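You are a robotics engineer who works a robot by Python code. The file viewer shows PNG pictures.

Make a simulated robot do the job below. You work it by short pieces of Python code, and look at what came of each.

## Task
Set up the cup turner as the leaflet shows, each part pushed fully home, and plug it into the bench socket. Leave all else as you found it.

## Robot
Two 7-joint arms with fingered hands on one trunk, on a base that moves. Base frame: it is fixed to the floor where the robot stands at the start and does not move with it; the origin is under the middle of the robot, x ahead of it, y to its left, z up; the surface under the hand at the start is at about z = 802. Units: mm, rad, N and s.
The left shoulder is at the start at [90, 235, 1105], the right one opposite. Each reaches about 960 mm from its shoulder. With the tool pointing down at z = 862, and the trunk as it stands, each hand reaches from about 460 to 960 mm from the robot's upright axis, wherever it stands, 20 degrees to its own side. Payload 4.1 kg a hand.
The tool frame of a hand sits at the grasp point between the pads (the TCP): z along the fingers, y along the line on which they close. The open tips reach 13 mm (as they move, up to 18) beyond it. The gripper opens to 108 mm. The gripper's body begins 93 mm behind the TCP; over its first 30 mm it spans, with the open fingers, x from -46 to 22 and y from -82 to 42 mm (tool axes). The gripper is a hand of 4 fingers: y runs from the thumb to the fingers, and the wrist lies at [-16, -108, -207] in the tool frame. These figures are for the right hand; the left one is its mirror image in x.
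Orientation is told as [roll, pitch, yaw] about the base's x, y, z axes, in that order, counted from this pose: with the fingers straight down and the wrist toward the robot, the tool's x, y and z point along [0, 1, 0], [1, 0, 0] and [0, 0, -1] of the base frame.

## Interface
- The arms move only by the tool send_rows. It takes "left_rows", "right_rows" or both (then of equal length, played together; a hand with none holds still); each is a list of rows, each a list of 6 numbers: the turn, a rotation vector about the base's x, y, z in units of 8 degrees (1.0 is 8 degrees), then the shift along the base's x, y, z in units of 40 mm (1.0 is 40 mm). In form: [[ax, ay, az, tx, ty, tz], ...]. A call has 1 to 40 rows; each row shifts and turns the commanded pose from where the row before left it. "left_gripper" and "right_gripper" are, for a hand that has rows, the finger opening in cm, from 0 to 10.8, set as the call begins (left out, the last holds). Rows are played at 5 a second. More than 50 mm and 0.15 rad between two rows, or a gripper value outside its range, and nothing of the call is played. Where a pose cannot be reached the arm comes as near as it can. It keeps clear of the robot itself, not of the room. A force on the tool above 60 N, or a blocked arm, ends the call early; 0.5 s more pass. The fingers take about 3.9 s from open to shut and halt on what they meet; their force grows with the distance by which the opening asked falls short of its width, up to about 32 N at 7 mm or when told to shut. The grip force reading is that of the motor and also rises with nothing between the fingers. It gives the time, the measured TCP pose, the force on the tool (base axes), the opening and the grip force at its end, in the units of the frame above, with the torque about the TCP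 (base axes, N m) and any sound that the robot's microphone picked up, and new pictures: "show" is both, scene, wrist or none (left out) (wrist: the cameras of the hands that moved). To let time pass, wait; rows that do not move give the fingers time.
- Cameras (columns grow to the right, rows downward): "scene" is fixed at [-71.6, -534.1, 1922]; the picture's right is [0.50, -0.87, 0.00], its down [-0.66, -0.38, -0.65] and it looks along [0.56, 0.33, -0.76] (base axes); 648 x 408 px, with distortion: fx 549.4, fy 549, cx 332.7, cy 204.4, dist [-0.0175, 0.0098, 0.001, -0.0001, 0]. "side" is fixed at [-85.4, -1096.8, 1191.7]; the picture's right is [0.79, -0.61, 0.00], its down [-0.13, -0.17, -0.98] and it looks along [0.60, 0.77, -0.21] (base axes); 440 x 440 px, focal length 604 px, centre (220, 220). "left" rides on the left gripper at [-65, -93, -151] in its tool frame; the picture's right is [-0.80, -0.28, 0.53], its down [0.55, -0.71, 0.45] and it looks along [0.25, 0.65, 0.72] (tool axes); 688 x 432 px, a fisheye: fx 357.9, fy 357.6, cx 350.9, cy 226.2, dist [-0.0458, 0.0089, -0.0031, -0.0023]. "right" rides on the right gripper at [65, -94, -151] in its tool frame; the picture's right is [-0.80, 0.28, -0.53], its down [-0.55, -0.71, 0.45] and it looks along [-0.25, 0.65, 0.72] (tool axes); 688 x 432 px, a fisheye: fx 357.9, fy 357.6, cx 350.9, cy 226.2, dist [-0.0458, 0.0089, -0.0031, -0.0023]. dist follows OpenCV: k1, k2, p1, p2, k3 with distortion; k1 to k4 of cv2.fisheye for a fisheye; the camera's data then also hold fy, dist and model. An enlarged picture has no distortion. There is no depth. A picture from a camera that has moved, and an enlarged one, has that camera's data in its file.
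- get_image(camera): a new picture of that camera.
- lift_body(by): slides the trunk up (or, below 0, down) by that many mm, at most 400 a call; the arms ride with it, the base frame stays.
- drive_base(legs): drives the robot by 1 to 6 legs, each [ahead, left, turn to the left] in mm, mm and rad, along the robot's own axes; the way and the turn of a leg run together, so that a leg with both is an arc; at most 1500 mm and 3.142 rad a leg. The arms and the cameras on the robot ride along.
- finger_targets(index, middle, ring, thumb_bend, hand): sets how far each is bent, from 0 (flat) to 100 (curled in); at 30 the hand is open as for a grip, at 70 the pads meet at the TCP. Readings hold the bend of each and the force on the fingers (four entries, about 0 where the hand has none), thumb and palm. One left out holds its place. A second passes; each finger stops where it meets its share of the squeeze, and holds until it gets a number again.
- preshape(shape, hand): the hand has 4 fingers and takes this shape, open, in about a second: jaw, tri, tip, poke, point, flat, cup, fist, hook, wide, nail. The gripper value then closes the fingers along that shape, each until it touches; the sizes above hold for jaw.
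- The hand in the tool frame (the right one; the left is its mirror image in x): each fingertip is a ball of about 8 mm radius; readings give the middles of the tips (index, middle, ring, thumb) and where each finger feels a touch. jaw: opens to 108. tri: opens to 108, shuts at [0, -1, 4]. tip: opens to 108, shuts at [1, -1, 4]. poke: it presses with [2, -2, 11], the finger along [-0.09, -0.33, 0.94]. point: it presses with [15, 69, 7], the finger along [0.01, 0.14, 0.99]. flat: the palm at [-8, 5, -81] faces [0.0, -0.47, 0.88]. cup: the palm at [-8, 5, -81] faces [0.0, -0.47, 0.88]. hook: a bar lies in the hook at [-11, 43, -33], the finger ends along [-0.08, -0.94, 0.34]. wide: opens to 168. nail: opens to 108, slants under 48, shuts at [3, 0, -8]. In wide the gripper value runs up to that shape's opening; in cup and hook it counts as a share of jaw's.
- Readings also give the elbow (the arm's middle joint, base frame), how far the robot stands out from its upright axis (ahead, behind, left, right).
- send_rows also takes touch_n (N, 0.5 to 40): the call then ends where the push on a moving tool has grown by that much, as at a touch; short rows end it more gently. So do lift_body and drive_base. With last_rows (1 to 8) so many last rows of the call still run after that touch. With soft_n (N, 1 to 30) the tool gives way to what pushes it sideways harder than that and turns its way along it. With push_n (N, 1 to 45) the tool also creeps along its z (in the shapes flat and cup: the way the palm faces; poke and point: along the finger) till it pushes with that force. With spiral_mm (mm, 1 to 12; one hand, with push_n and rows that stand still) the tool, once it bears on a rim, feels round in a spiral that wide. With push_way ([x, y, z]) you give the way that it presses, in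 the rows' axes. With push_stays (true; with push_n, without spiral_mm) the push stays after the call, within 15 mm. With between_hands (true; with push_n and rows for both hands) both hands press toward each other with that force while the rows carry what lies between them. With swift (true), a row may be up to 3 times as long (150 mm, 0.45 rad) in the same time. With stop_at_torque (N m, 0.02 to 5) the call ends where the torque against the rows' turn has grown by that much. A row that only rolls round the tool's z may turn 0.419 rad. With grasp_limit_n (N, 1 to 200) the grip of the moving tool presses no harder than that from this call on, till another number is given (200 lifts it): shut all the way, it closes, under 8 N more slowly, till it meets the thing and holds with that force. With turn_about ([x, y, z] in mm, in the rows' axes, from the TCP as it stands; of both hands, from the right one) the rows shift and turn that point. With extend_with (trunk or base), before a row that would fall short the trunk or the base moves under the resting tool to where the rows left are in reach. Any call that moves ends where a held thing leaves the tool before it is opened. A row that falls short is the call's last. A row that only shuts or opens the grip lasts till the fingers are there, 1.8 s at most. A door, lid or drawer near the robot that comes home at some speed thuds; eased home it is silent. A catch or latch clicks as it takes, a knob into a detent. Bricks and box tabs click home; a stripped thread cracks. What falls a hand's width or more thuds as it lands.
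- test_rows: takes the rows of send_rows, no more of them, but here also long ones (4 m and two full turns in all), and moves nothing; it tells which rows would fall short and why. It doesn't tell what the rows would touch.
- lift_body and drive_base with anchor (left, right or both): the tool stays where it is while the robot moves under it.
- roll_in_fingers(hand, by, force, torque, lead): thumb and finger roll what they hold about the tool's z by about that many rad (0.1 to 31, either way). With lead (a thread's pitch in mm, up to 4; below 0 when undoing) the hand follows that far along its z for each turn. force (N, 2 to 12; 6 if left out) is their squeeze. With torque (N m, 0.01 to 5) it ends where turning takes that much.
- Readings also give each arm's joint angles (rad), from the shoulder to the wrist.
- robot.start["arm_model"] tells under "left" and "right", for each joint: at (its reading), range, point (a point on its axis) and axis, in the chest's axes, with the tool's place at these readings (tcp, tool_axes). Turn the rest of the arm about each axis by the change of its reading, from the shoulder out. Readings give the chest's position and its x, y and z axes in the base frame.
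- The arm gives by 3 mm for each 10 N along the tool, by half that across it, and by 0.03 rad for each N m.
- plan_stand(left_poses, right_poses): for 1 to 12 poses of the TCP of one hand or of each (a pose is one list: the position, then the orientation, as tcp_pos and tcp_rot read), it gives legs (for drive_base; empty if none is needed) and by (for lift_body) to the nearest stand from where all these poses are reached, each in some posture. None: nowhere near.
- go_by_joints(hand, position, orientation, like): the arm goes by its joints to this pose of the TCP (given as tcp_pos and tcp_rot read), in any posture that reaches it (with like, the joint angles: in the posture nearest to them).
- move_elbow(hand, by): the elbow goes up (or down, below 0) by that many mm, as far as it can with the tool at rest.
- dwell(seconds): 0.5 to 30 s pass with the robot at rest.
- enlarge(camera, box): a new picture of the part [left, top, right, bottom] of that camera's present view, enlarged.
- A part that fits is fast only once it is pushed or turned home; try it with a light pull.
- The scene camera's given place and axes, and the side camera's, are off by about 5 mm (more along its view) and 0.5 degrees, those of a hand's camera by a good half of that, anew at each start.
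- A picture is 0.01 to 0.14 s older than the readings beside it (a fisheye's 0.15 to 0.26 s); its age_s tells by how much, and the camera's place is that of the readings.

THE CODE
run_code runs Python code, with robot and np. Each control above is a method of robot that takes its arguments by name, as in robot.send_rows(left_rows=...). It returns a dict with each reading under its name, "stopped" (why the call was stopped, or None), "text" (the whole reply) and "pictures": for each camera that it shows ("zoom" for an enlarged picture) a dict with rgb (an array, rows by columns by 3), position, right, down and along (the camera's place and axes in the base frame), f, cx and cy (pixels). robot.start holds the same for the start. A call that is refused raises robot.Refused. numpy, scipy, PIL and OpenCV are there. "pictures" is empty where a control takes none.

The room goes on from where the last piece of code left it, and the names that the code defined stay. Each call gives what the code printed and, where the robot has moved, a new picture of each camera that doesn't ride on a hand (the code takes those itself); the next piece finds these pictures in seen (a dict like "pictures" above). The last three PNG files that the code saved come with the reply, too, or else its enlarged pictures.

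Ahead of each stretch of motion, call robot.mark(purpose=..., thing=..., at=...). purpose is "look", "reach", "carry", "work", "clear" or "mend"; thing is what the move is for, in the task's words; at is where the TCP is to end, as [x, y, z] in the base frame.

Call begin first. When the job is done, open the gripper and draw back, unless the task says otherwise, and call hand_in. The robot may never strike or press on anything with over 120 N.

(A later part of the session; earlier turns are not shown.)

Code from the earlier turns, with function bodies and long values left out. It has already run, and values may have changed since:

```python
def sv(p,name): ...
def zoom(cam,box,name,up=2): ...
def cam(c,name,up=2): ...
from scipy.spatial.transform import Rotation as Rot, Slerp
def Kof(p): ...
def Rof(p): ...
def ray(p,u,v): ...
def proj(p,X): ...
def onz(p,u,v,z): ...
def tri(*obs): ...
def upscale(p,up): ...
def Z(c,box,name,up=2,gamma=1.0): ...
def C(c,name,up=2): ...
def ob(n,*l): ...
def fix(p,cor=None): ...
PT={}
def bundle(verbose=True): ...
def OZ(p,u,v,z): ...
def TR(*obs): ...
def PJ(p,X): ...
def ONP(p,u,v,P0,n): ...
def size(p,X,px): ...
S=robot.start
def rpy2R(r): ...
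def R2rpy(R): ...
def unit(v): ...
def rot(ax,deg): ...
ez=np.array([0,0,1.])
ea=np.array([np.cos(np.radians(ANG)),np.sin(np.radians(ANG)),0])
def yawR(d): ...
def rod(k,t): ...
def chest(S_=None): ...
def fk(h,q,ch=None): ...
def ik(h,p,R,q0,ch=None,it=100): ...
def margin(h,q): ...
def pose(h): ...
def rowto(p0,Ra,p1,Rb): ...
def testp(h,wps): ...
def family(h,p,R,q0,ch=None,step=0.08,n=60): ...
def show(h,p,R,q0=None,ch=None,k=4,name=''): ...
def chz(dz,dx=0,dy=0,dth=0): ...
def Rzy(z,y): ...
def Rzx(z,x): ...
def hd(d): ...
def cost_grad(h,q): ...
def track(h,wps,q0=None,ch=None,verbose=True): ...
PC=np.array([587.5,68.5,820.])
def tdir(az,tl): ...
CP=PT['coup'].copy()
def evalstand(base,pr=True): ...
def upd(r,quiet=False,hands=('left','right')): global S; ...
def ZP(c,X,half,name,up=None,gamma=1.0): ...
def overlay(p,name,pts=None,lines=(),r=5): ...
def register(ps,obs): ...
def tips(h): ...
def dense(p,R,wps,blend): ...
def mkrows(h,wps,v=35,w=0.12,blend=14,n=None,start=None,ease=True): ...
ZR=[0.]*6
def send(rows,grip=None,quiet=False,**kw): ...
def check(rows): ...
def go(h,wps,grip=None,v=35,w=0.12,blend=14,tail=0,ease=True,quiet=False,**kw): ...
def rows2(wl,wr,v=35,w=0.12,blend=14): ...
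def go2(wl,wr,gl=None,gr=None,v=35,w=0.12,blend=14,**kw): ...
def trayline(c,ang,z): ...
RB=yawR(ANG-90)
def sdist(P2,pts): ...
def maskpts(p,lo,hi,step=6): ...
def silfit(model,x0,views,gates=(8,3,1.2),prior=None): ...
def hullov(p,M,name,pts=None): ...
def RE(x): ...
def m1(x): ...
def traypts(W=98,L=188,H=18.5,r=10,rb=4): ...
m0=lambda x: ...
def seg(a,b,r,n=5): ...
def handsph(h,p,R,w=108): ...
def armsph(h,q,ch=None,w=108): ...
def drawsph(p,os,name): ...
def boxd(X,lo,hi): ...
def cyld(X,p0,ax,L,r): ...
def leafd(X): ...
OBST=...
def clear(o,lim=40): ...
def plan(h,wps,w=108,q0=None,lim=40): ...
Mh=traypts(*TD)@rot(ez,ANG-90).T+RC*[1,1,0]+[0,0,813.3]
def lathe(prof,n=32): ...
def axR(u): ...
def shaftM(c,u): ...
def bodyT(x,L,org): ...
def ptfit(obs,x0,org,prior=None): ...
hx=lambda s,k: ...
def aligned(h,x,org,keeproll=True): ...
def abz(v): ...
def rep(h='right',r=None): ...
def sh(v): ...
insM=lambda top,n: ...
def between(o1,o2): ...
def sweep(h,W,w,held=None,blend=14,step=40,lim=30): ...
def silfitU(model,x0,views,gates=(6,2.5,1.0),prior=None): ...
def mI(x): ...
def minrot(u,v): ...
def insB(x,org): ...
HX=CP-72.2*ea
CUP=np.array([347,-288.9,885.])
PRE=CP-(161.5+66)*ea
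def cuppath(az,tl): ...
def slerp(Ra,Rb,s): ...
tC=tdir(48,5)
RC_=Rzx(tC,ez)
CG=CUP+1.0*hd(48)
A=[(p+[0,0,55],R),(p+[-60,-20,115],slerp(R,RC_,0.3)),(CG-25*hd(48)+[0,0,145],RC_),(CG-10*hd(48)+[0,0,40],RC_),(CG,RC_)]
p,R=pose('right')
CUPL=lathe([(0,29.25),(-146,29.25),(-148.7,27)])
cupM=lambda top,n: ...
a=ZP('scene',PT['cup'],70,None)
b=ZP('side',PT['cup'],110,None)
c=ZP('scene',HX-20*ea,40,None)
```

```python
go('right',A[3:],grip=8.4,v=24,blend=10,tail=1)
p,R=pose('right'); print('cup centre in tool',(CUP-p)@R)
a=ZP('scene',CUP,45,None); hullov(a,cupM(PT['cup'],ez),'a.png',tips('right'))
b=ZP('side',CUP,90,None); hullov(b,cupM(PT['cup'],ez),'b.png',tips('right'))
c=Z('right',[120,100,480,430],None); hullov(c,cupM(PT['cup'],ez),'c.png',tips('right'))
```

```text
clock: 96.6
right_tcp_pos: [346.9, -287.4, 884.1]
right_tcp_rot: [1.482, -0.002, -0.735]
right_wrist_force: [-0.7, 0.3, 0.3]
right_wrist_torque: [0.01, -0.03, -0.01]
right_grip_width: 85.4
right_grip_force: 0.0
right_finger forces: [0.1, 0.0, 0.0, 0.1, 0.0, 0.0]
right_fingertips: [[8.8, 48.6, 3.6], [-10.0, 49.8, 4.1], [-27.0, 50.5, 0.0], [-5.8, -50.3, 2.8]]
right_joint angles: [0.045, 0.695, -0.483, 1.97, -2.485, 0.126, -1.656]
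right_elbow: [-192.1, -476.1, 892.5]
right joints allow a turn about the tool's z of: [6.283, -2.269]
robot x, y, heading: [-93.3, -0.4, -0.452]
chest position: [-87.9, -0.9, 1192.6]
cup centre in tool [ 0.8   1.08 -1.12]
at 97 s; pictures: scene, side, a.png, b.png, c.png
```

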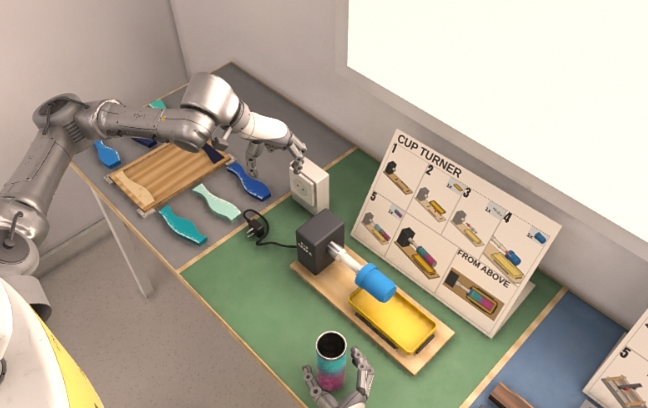

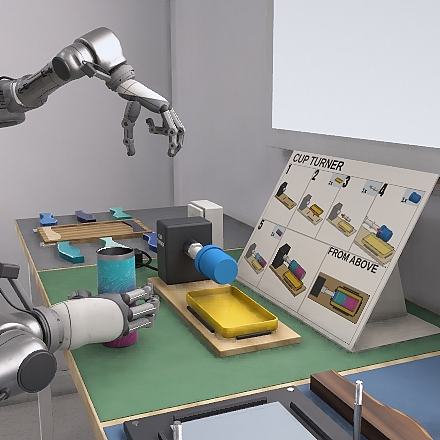

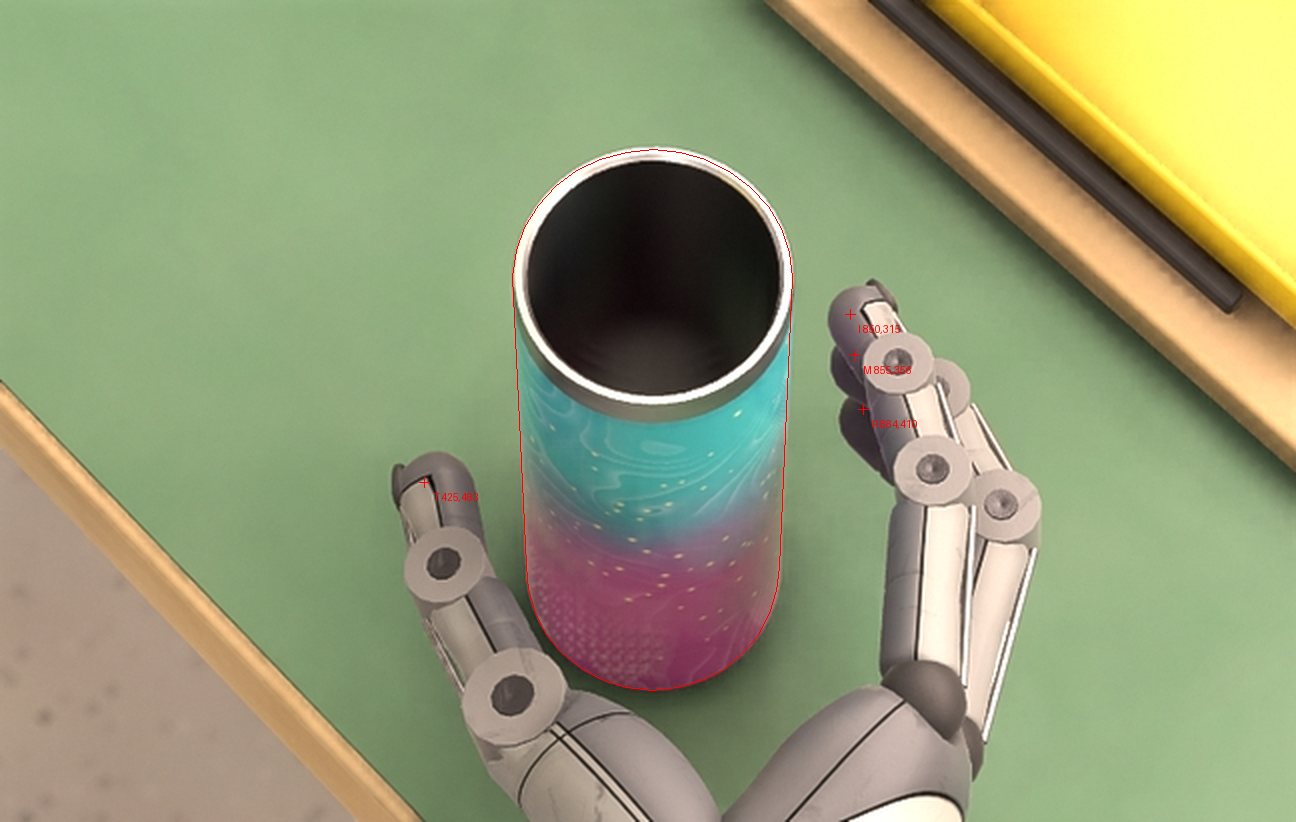

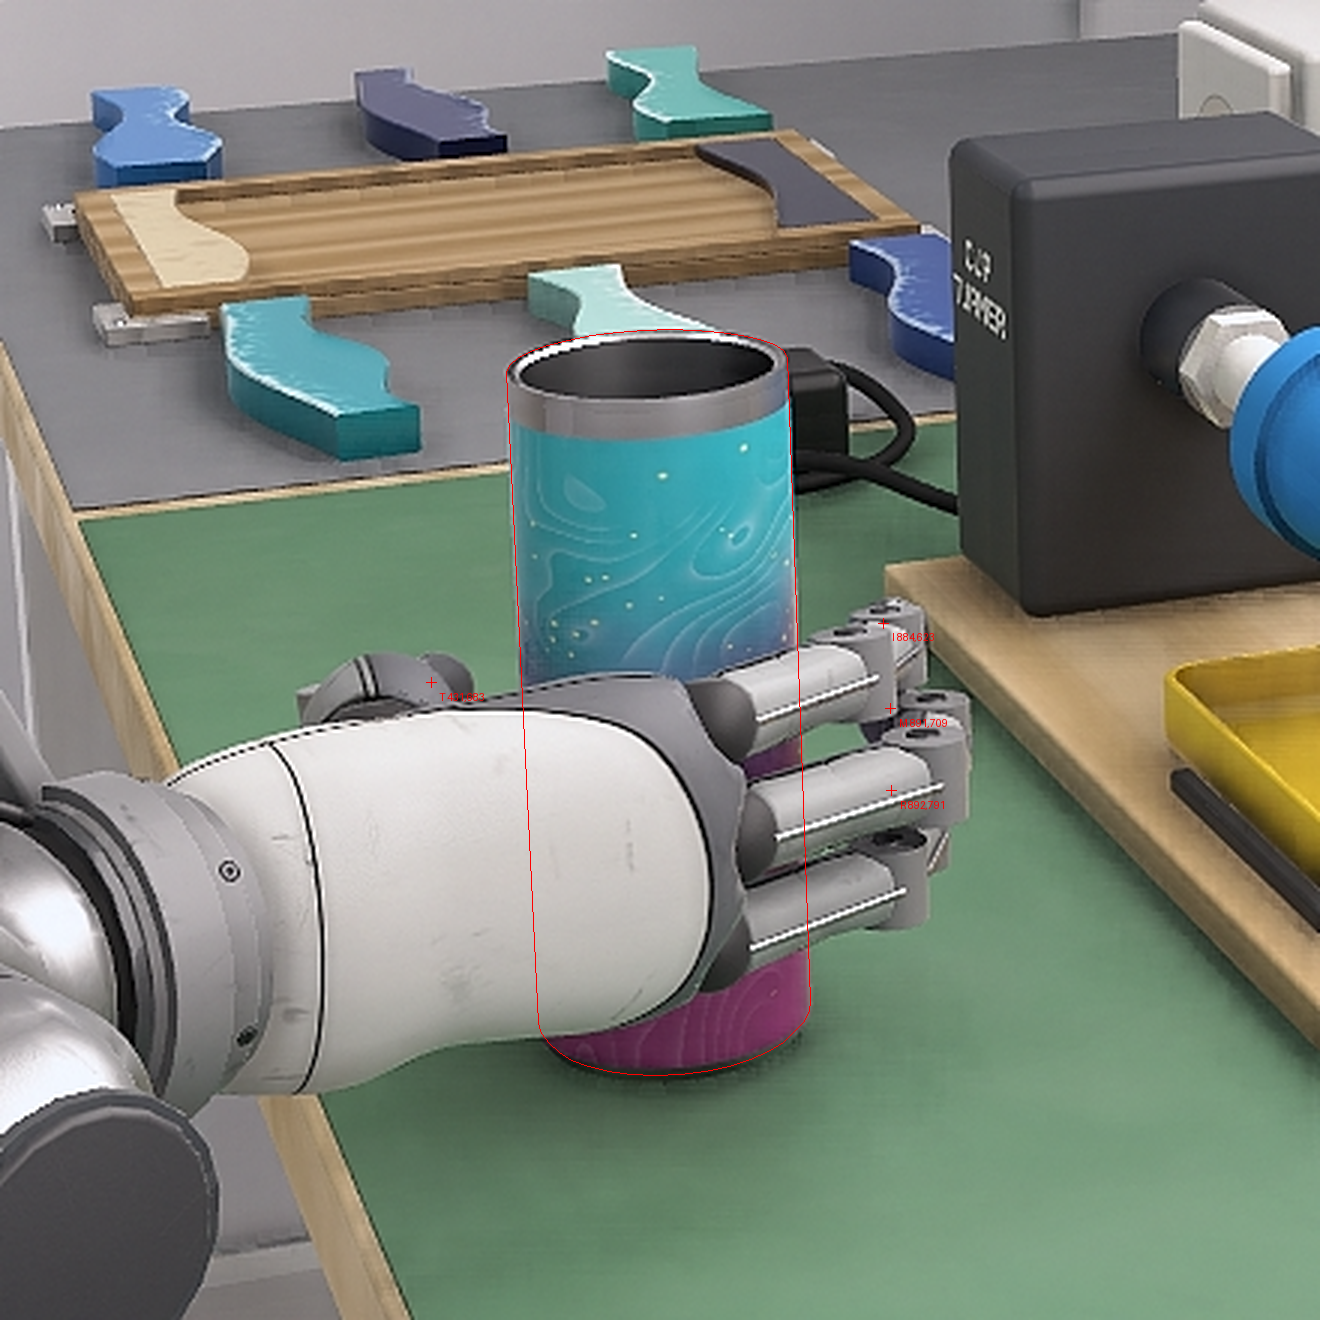

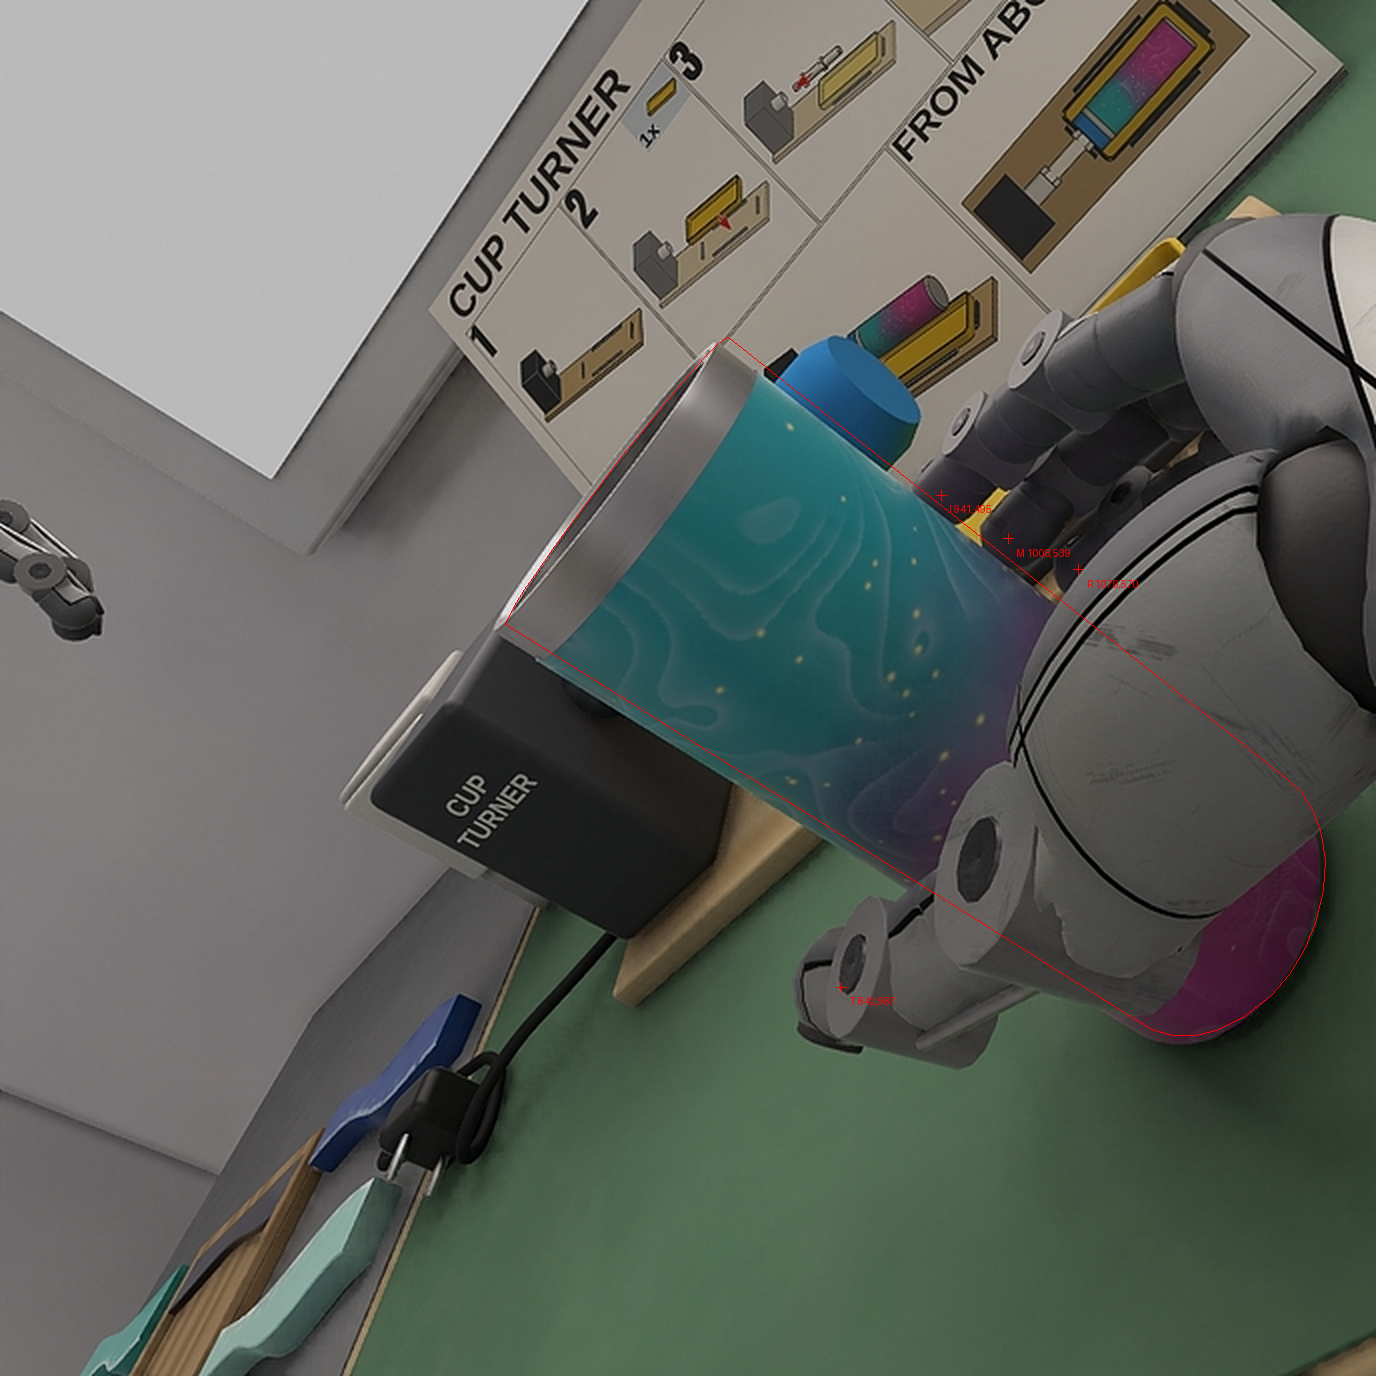

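```python
r_plug=ZP('right',PC,40,'c.png',gamma=0.55)
r=send({'right':[ZR]*7},{'right':4.2},grasp_limit_n=28)
a=ZP('scene',CUP,45,None); hullov(a,cupM(PT['cup'],ez),'a.png',tips('right'))
b=ZP('side',CUP,90,None); hullov(b,cupM(PT['cup'],ez),'b.png',tips('right'))
p,R=pose('right'); ctop=(PT['cup']-p)@R; cn=ez@R; IE=CP-149.6*ea
RF=minrot(RB@cn,ea)@RB; PRE=IE-12*ea-RF@ctop
OBST.pop('cup'); OBST['board']=lambda X:boxd(X,[535,-310,802],[675,80,814]); OBST['tray']=lambda X:boxd(X,[555,-277,802],[654,-88,833])
B=[(p+[0,0,35],R),((p+PRE)/2+[0,0,50]-15*ea,slerp(R,RF,0.55)),(PRE-20*ea+[0,0,8],RF),(PRE,RF)]
sweep('right',B,58,seg(ctop-18*cn,ctop-130*cn,34,6),blend=12,step=45,lim=35); print(check({'right':mkrows('right',B)})[0])
```

```text
clock: 99.3
right_tcp_pos: [347.0, -287.4, 884.2]
right_tcp_rot: [1.482, -0.003, -0.735]
right_wrist_force: [0.5, -0.6, -0.5]
right_mean force: [0.08, -0.11, -0.08]
right_wrist_torque: [-0.03, -0.01, -0.01]
right_grip_width: 47.2
right_grip_force: 24.3
right_finger forces: [13.2, 7.8, 3.4, 0.0, 23.6, 0.0]
right_fingertips: [[7.9, 33.3, 3.9], [-10.4, 33.4, 3.5], [-28.5, 34.5, -0.1], [-3.1, -36.4, 3.2]]
right_touch: [[7.5, 28.2, 4.3], [-10.4, 28.4, 3.4], [-26.7, 29.3, 1.1], [-3.6, -30.2, 2.6]]
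right_joint angles: [0.045, 0.695, -0.483, 1.97, -2.485, 0.127, -1.658]
right_elbow: [-192.1, -476.1, 892.5]
right joints allow a turn about the tool's z of: [6.283, -2.269]
robot x, y, heading: [-93.3, -0.4, -0.452]
chest position: [-87.9, -0.9, 1192.6]
err 0.000 margin 0.42
[ 350. -290.  919.] m 0.42 elb [-183. -479.  893.] table-held 19 | other 
[ 364. -302.  923.] m 0.45 elb [-161. -505.  911.] table-held 24 | other 
[ 377. -314.  925.] m 0.47 elb [-135. -531.  935.] table-held 30 | other 
[ 391. -325.  928.] m 0.50 elb [-107. -553.  961.]  | other 
[ 404. -337.  931.] m 0.53 elb [ -78. -569.  988.]  | other 
[ 418. -349.  934.] m 0.58 elb [ -49. -580. 1015.]  | other 
[ 433. -361.  934.] m 0.60 elb [ -20. -585. 1038.]  | other 
[ 450. -374.  926.] m 0.60 elb [  10. -583. 1056.]  | other 
[ 467. -386.  917.] m 0.59 elb [  40. -577. 1072.] ins-held 18 | other 
[ 484. -398.  909.] m 0.57 elb [  69. -568. 1087.] ins-held 8 | other 
[ 501. -411.  901.] m 0.55 elb [  97. -555. 1101.] ins-held 12, tray-held 34 | other 
[ 516. -402.  889.] m 0.51 elb [ 123. -537. 1104.] ins-held -1, tray-held 23 | other 
[ 517. -399.  888.] m 0.51 elb [ 125. -536. 1106.] ins-held -4, tray-held 22 | other 
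True
at 99 s; pictures: scene, side, c.png, a.png, b.png
```

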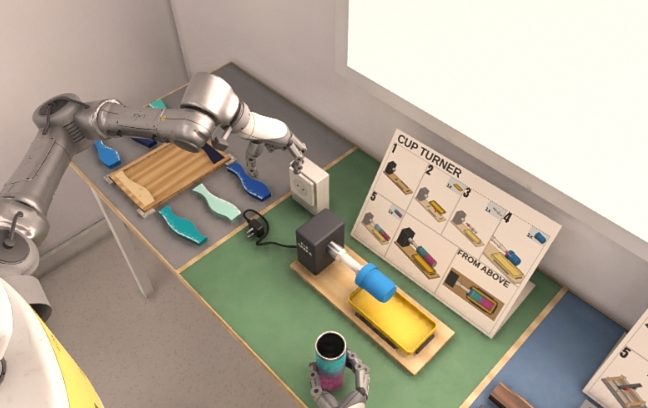

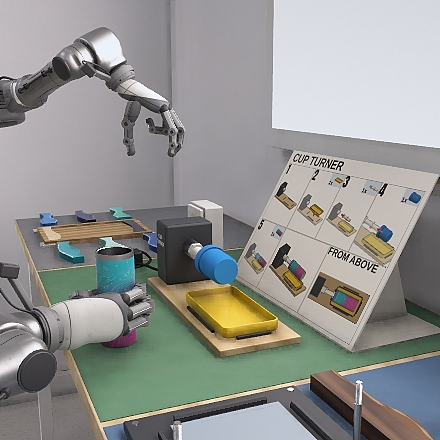

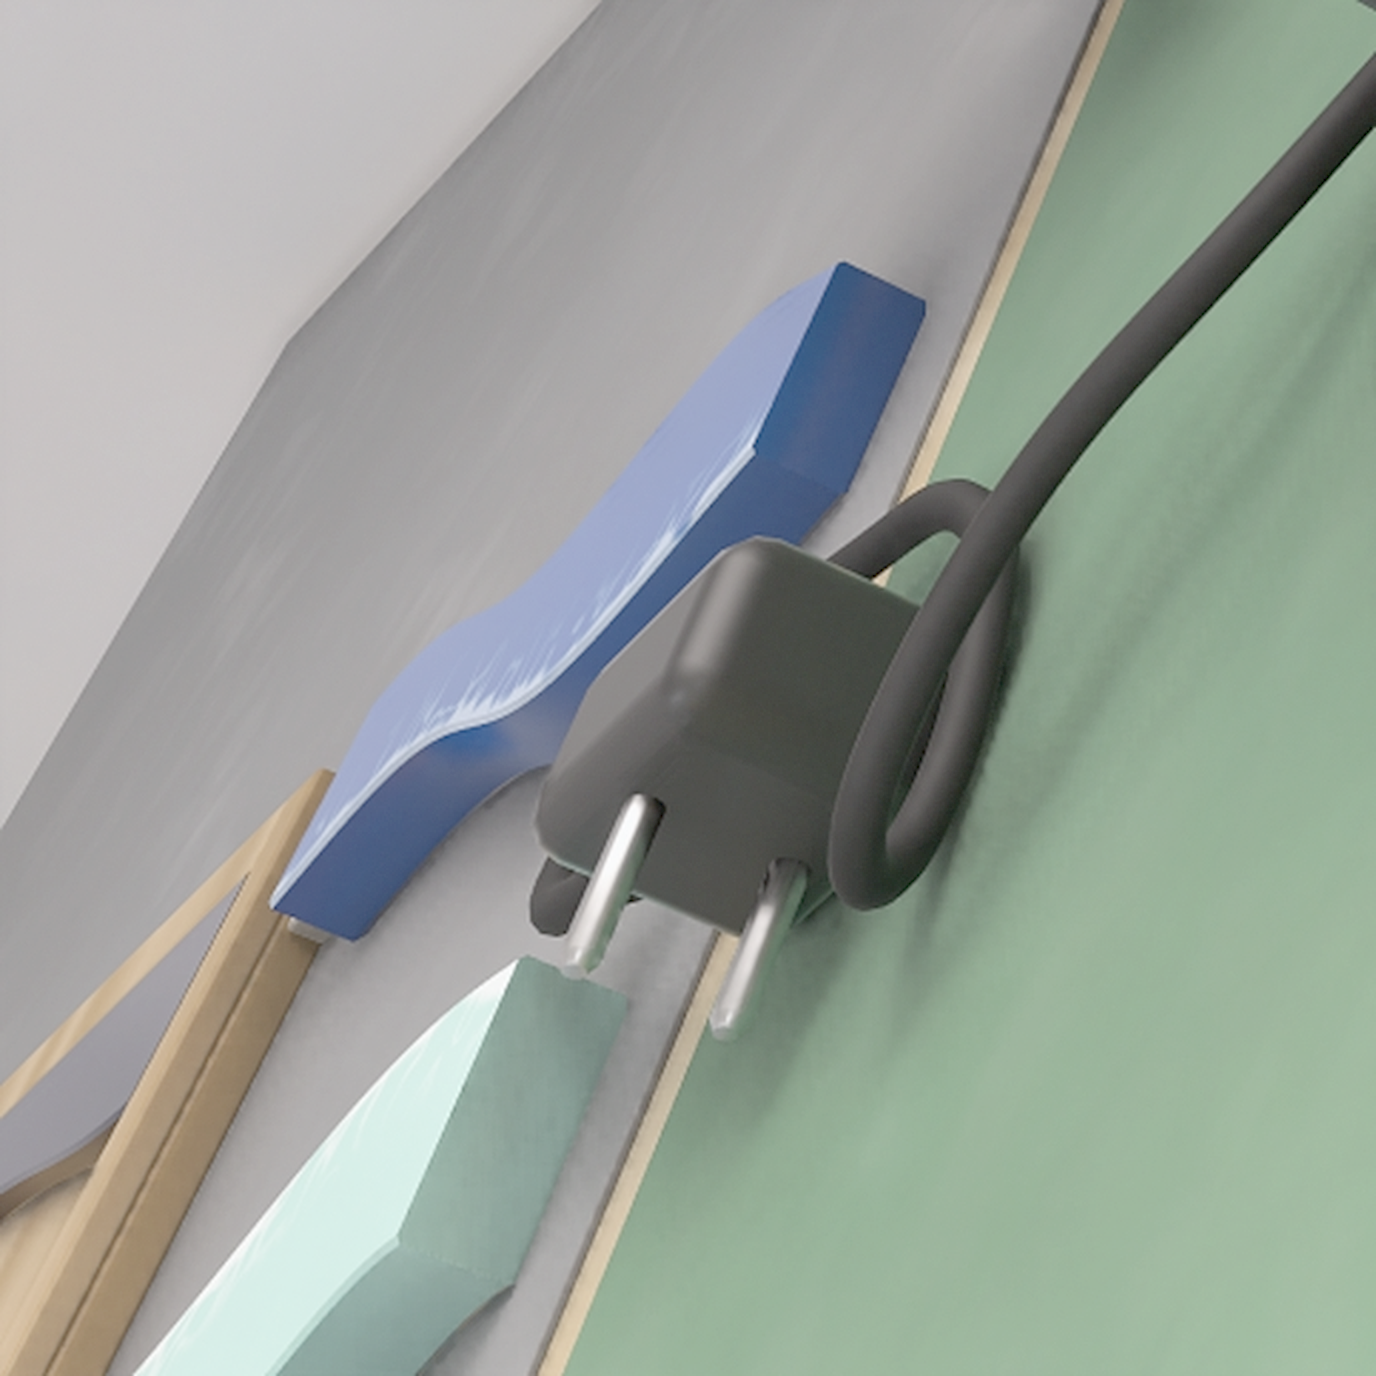

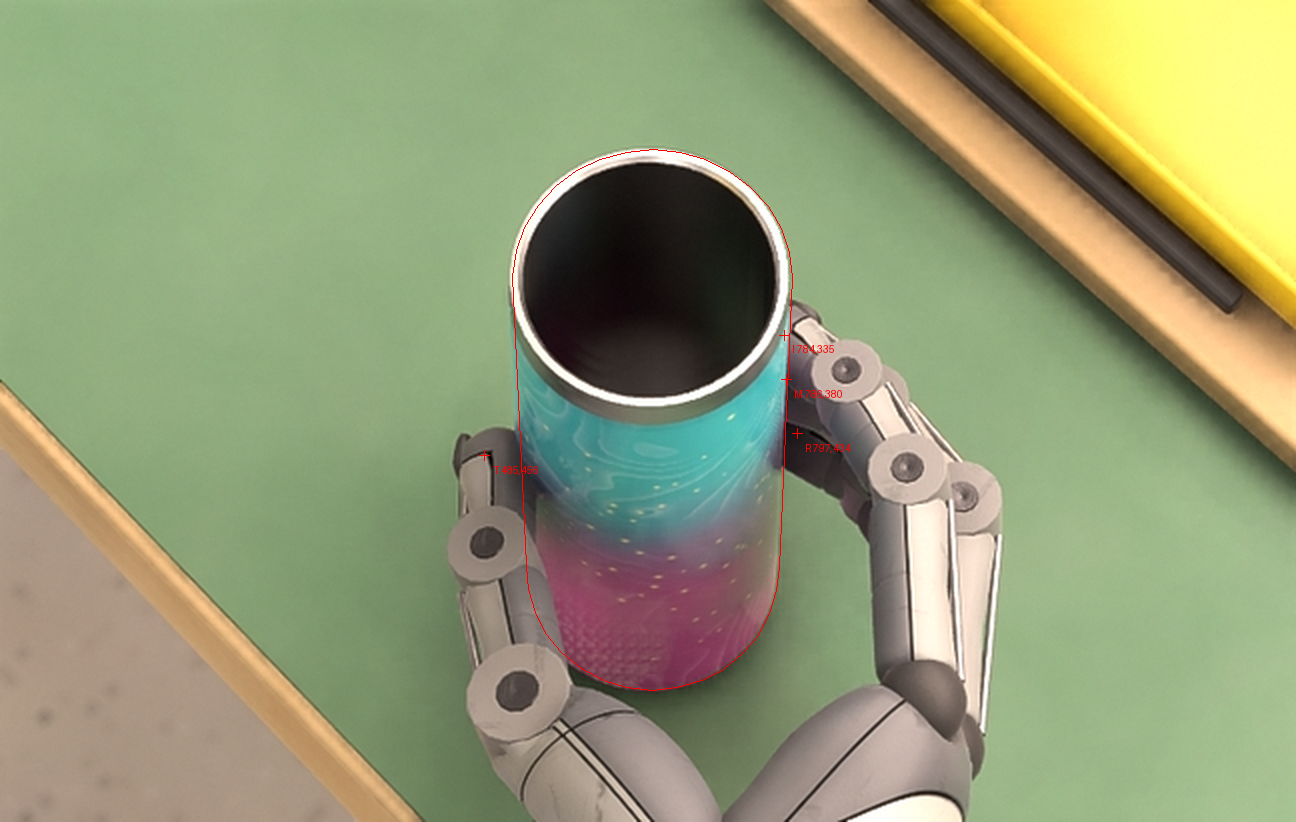

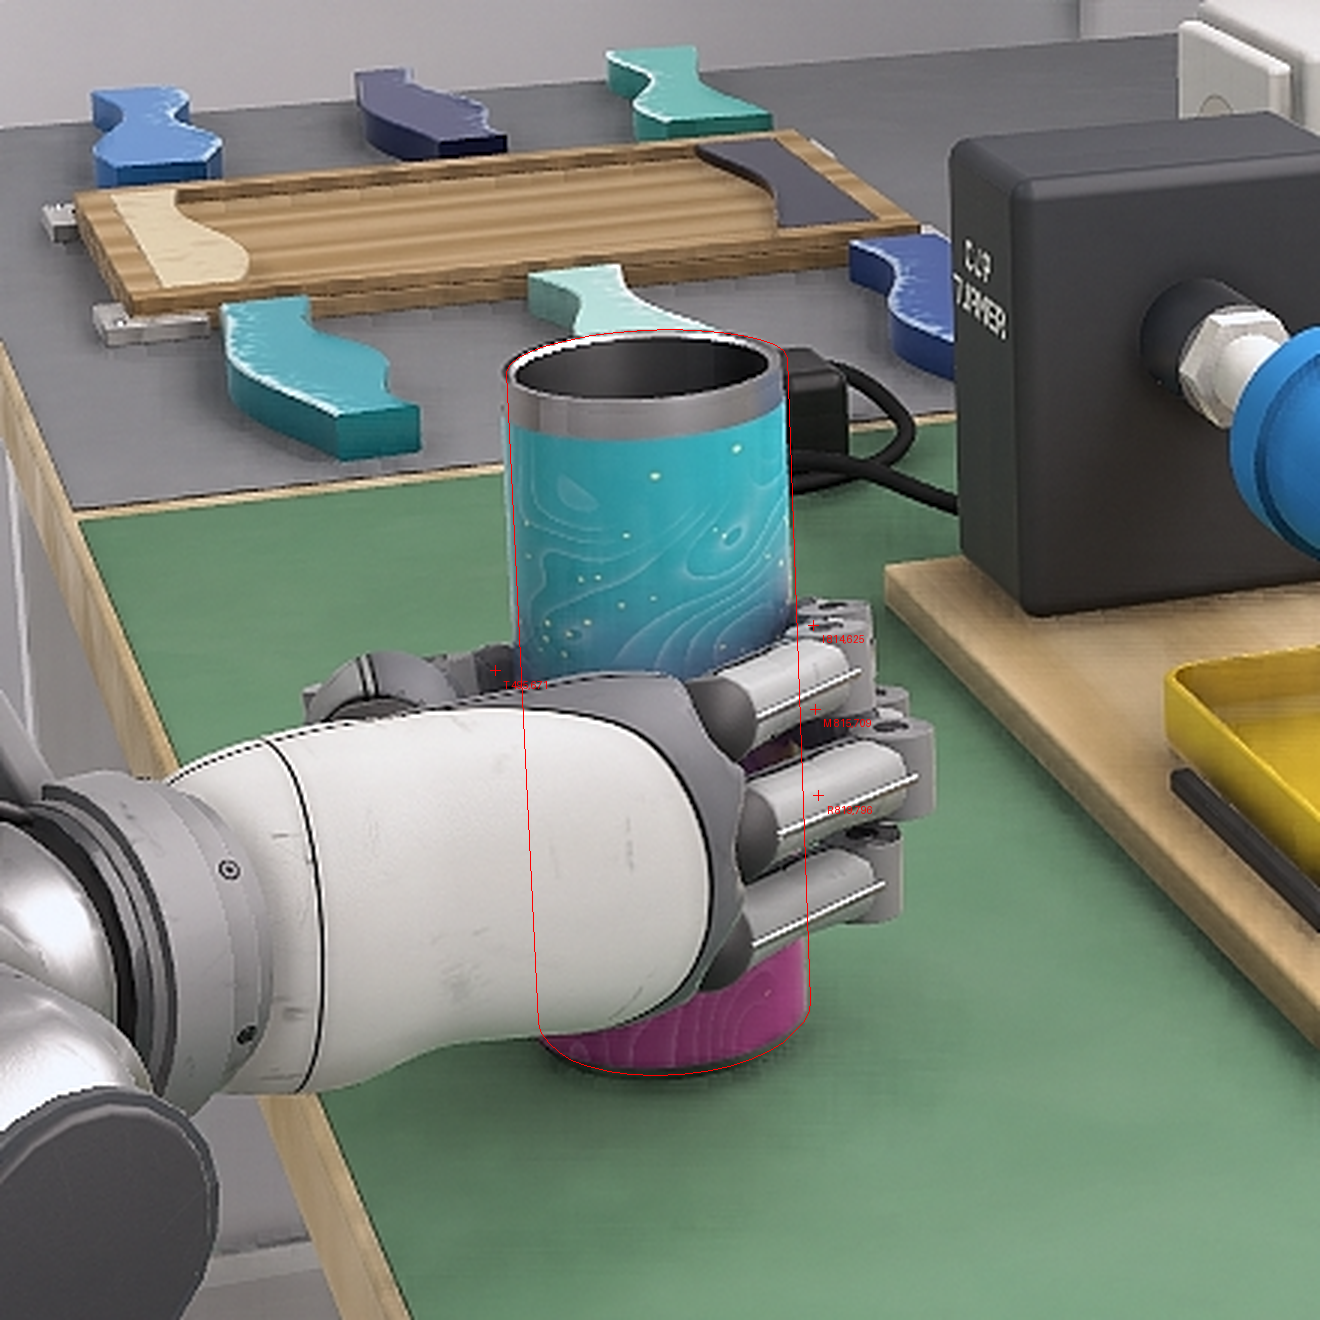

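```python
robot.mark(purpose='carry',thing='cup',at=[float(v) for v in PRE+71*ea])
B=[(p+[0,0,35],R),((p+PRE)/2+[0,0,48]-25*ea,slerp(R,RF,0.55)),(PRE-24*ea+[0,0,6],RF),(PRE,RF)]
go('right',B,v=24,w=0.1,blend=12,tail=1)
X=IE-40*ea
sd1=ZP('side',IE-70*ea,62,None); r1=Z('right',[100,80,480,430],None); l1=ZP('left',X,60,None); sc1=ZP('scene',X,45,None)
x0=[-12,0,0,0,0,0]; cupB=lambda x,org:bodyT(x,CUPL,org)
hullov(sd1,insB([0]*6,HX)+[cupB(x0,IE)],'a.png'); hullov(r1,insB([0]*6,HX)+[cupB(x0,IE)],'b.png',PT); hullov(l1,insB([0]*6,HX)+[cupB(x0,IE)],'c.png',PT)
```

```text
clock: 104.7
right_tcp_pos: [517.6, -399.5, 887.7]
right_tcp_rot: [-0.088, 0.0, -0.265]
right_wrist_force: [-0.5, -0.8, -1.6]
right_wrist_torque: [0.07, -0.03, -0.01]
right_grip_width: 47.2
right_grip_force: 23.9
right_finger forces: [12.9, 7.0, 3.2, 0.0, 23.4, 0.1]
right_fingertips: [[7.9, 33.3, 3.9], [-10.4, 33.4, 3.5], [-26.7, 34.4, 0.3], [-3.1, -36.4, 3.2]]
right_touch: [[8.2, 27.2, 3.8], [-9.8, 27.8, 4.2], [-27.2, 28.3, 2.7], [-3.1, -29.9, 2.7]]
right_joint angles: [1.136, 0.7, -0.997, 1.456, -2.342, 1.222, -2.379]
right_elbow: [123.9, -539.9, 1113.7]
right joints allow a turn about the tool's z of: [2.094, -0.349]
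robot x, y, heading: [-93.3, -0.4, -0.452]
chest position: [-86.7, -1.2, 1192.8]
at 105 s; pictures: scene, side, a.png, b.png, c.png
```

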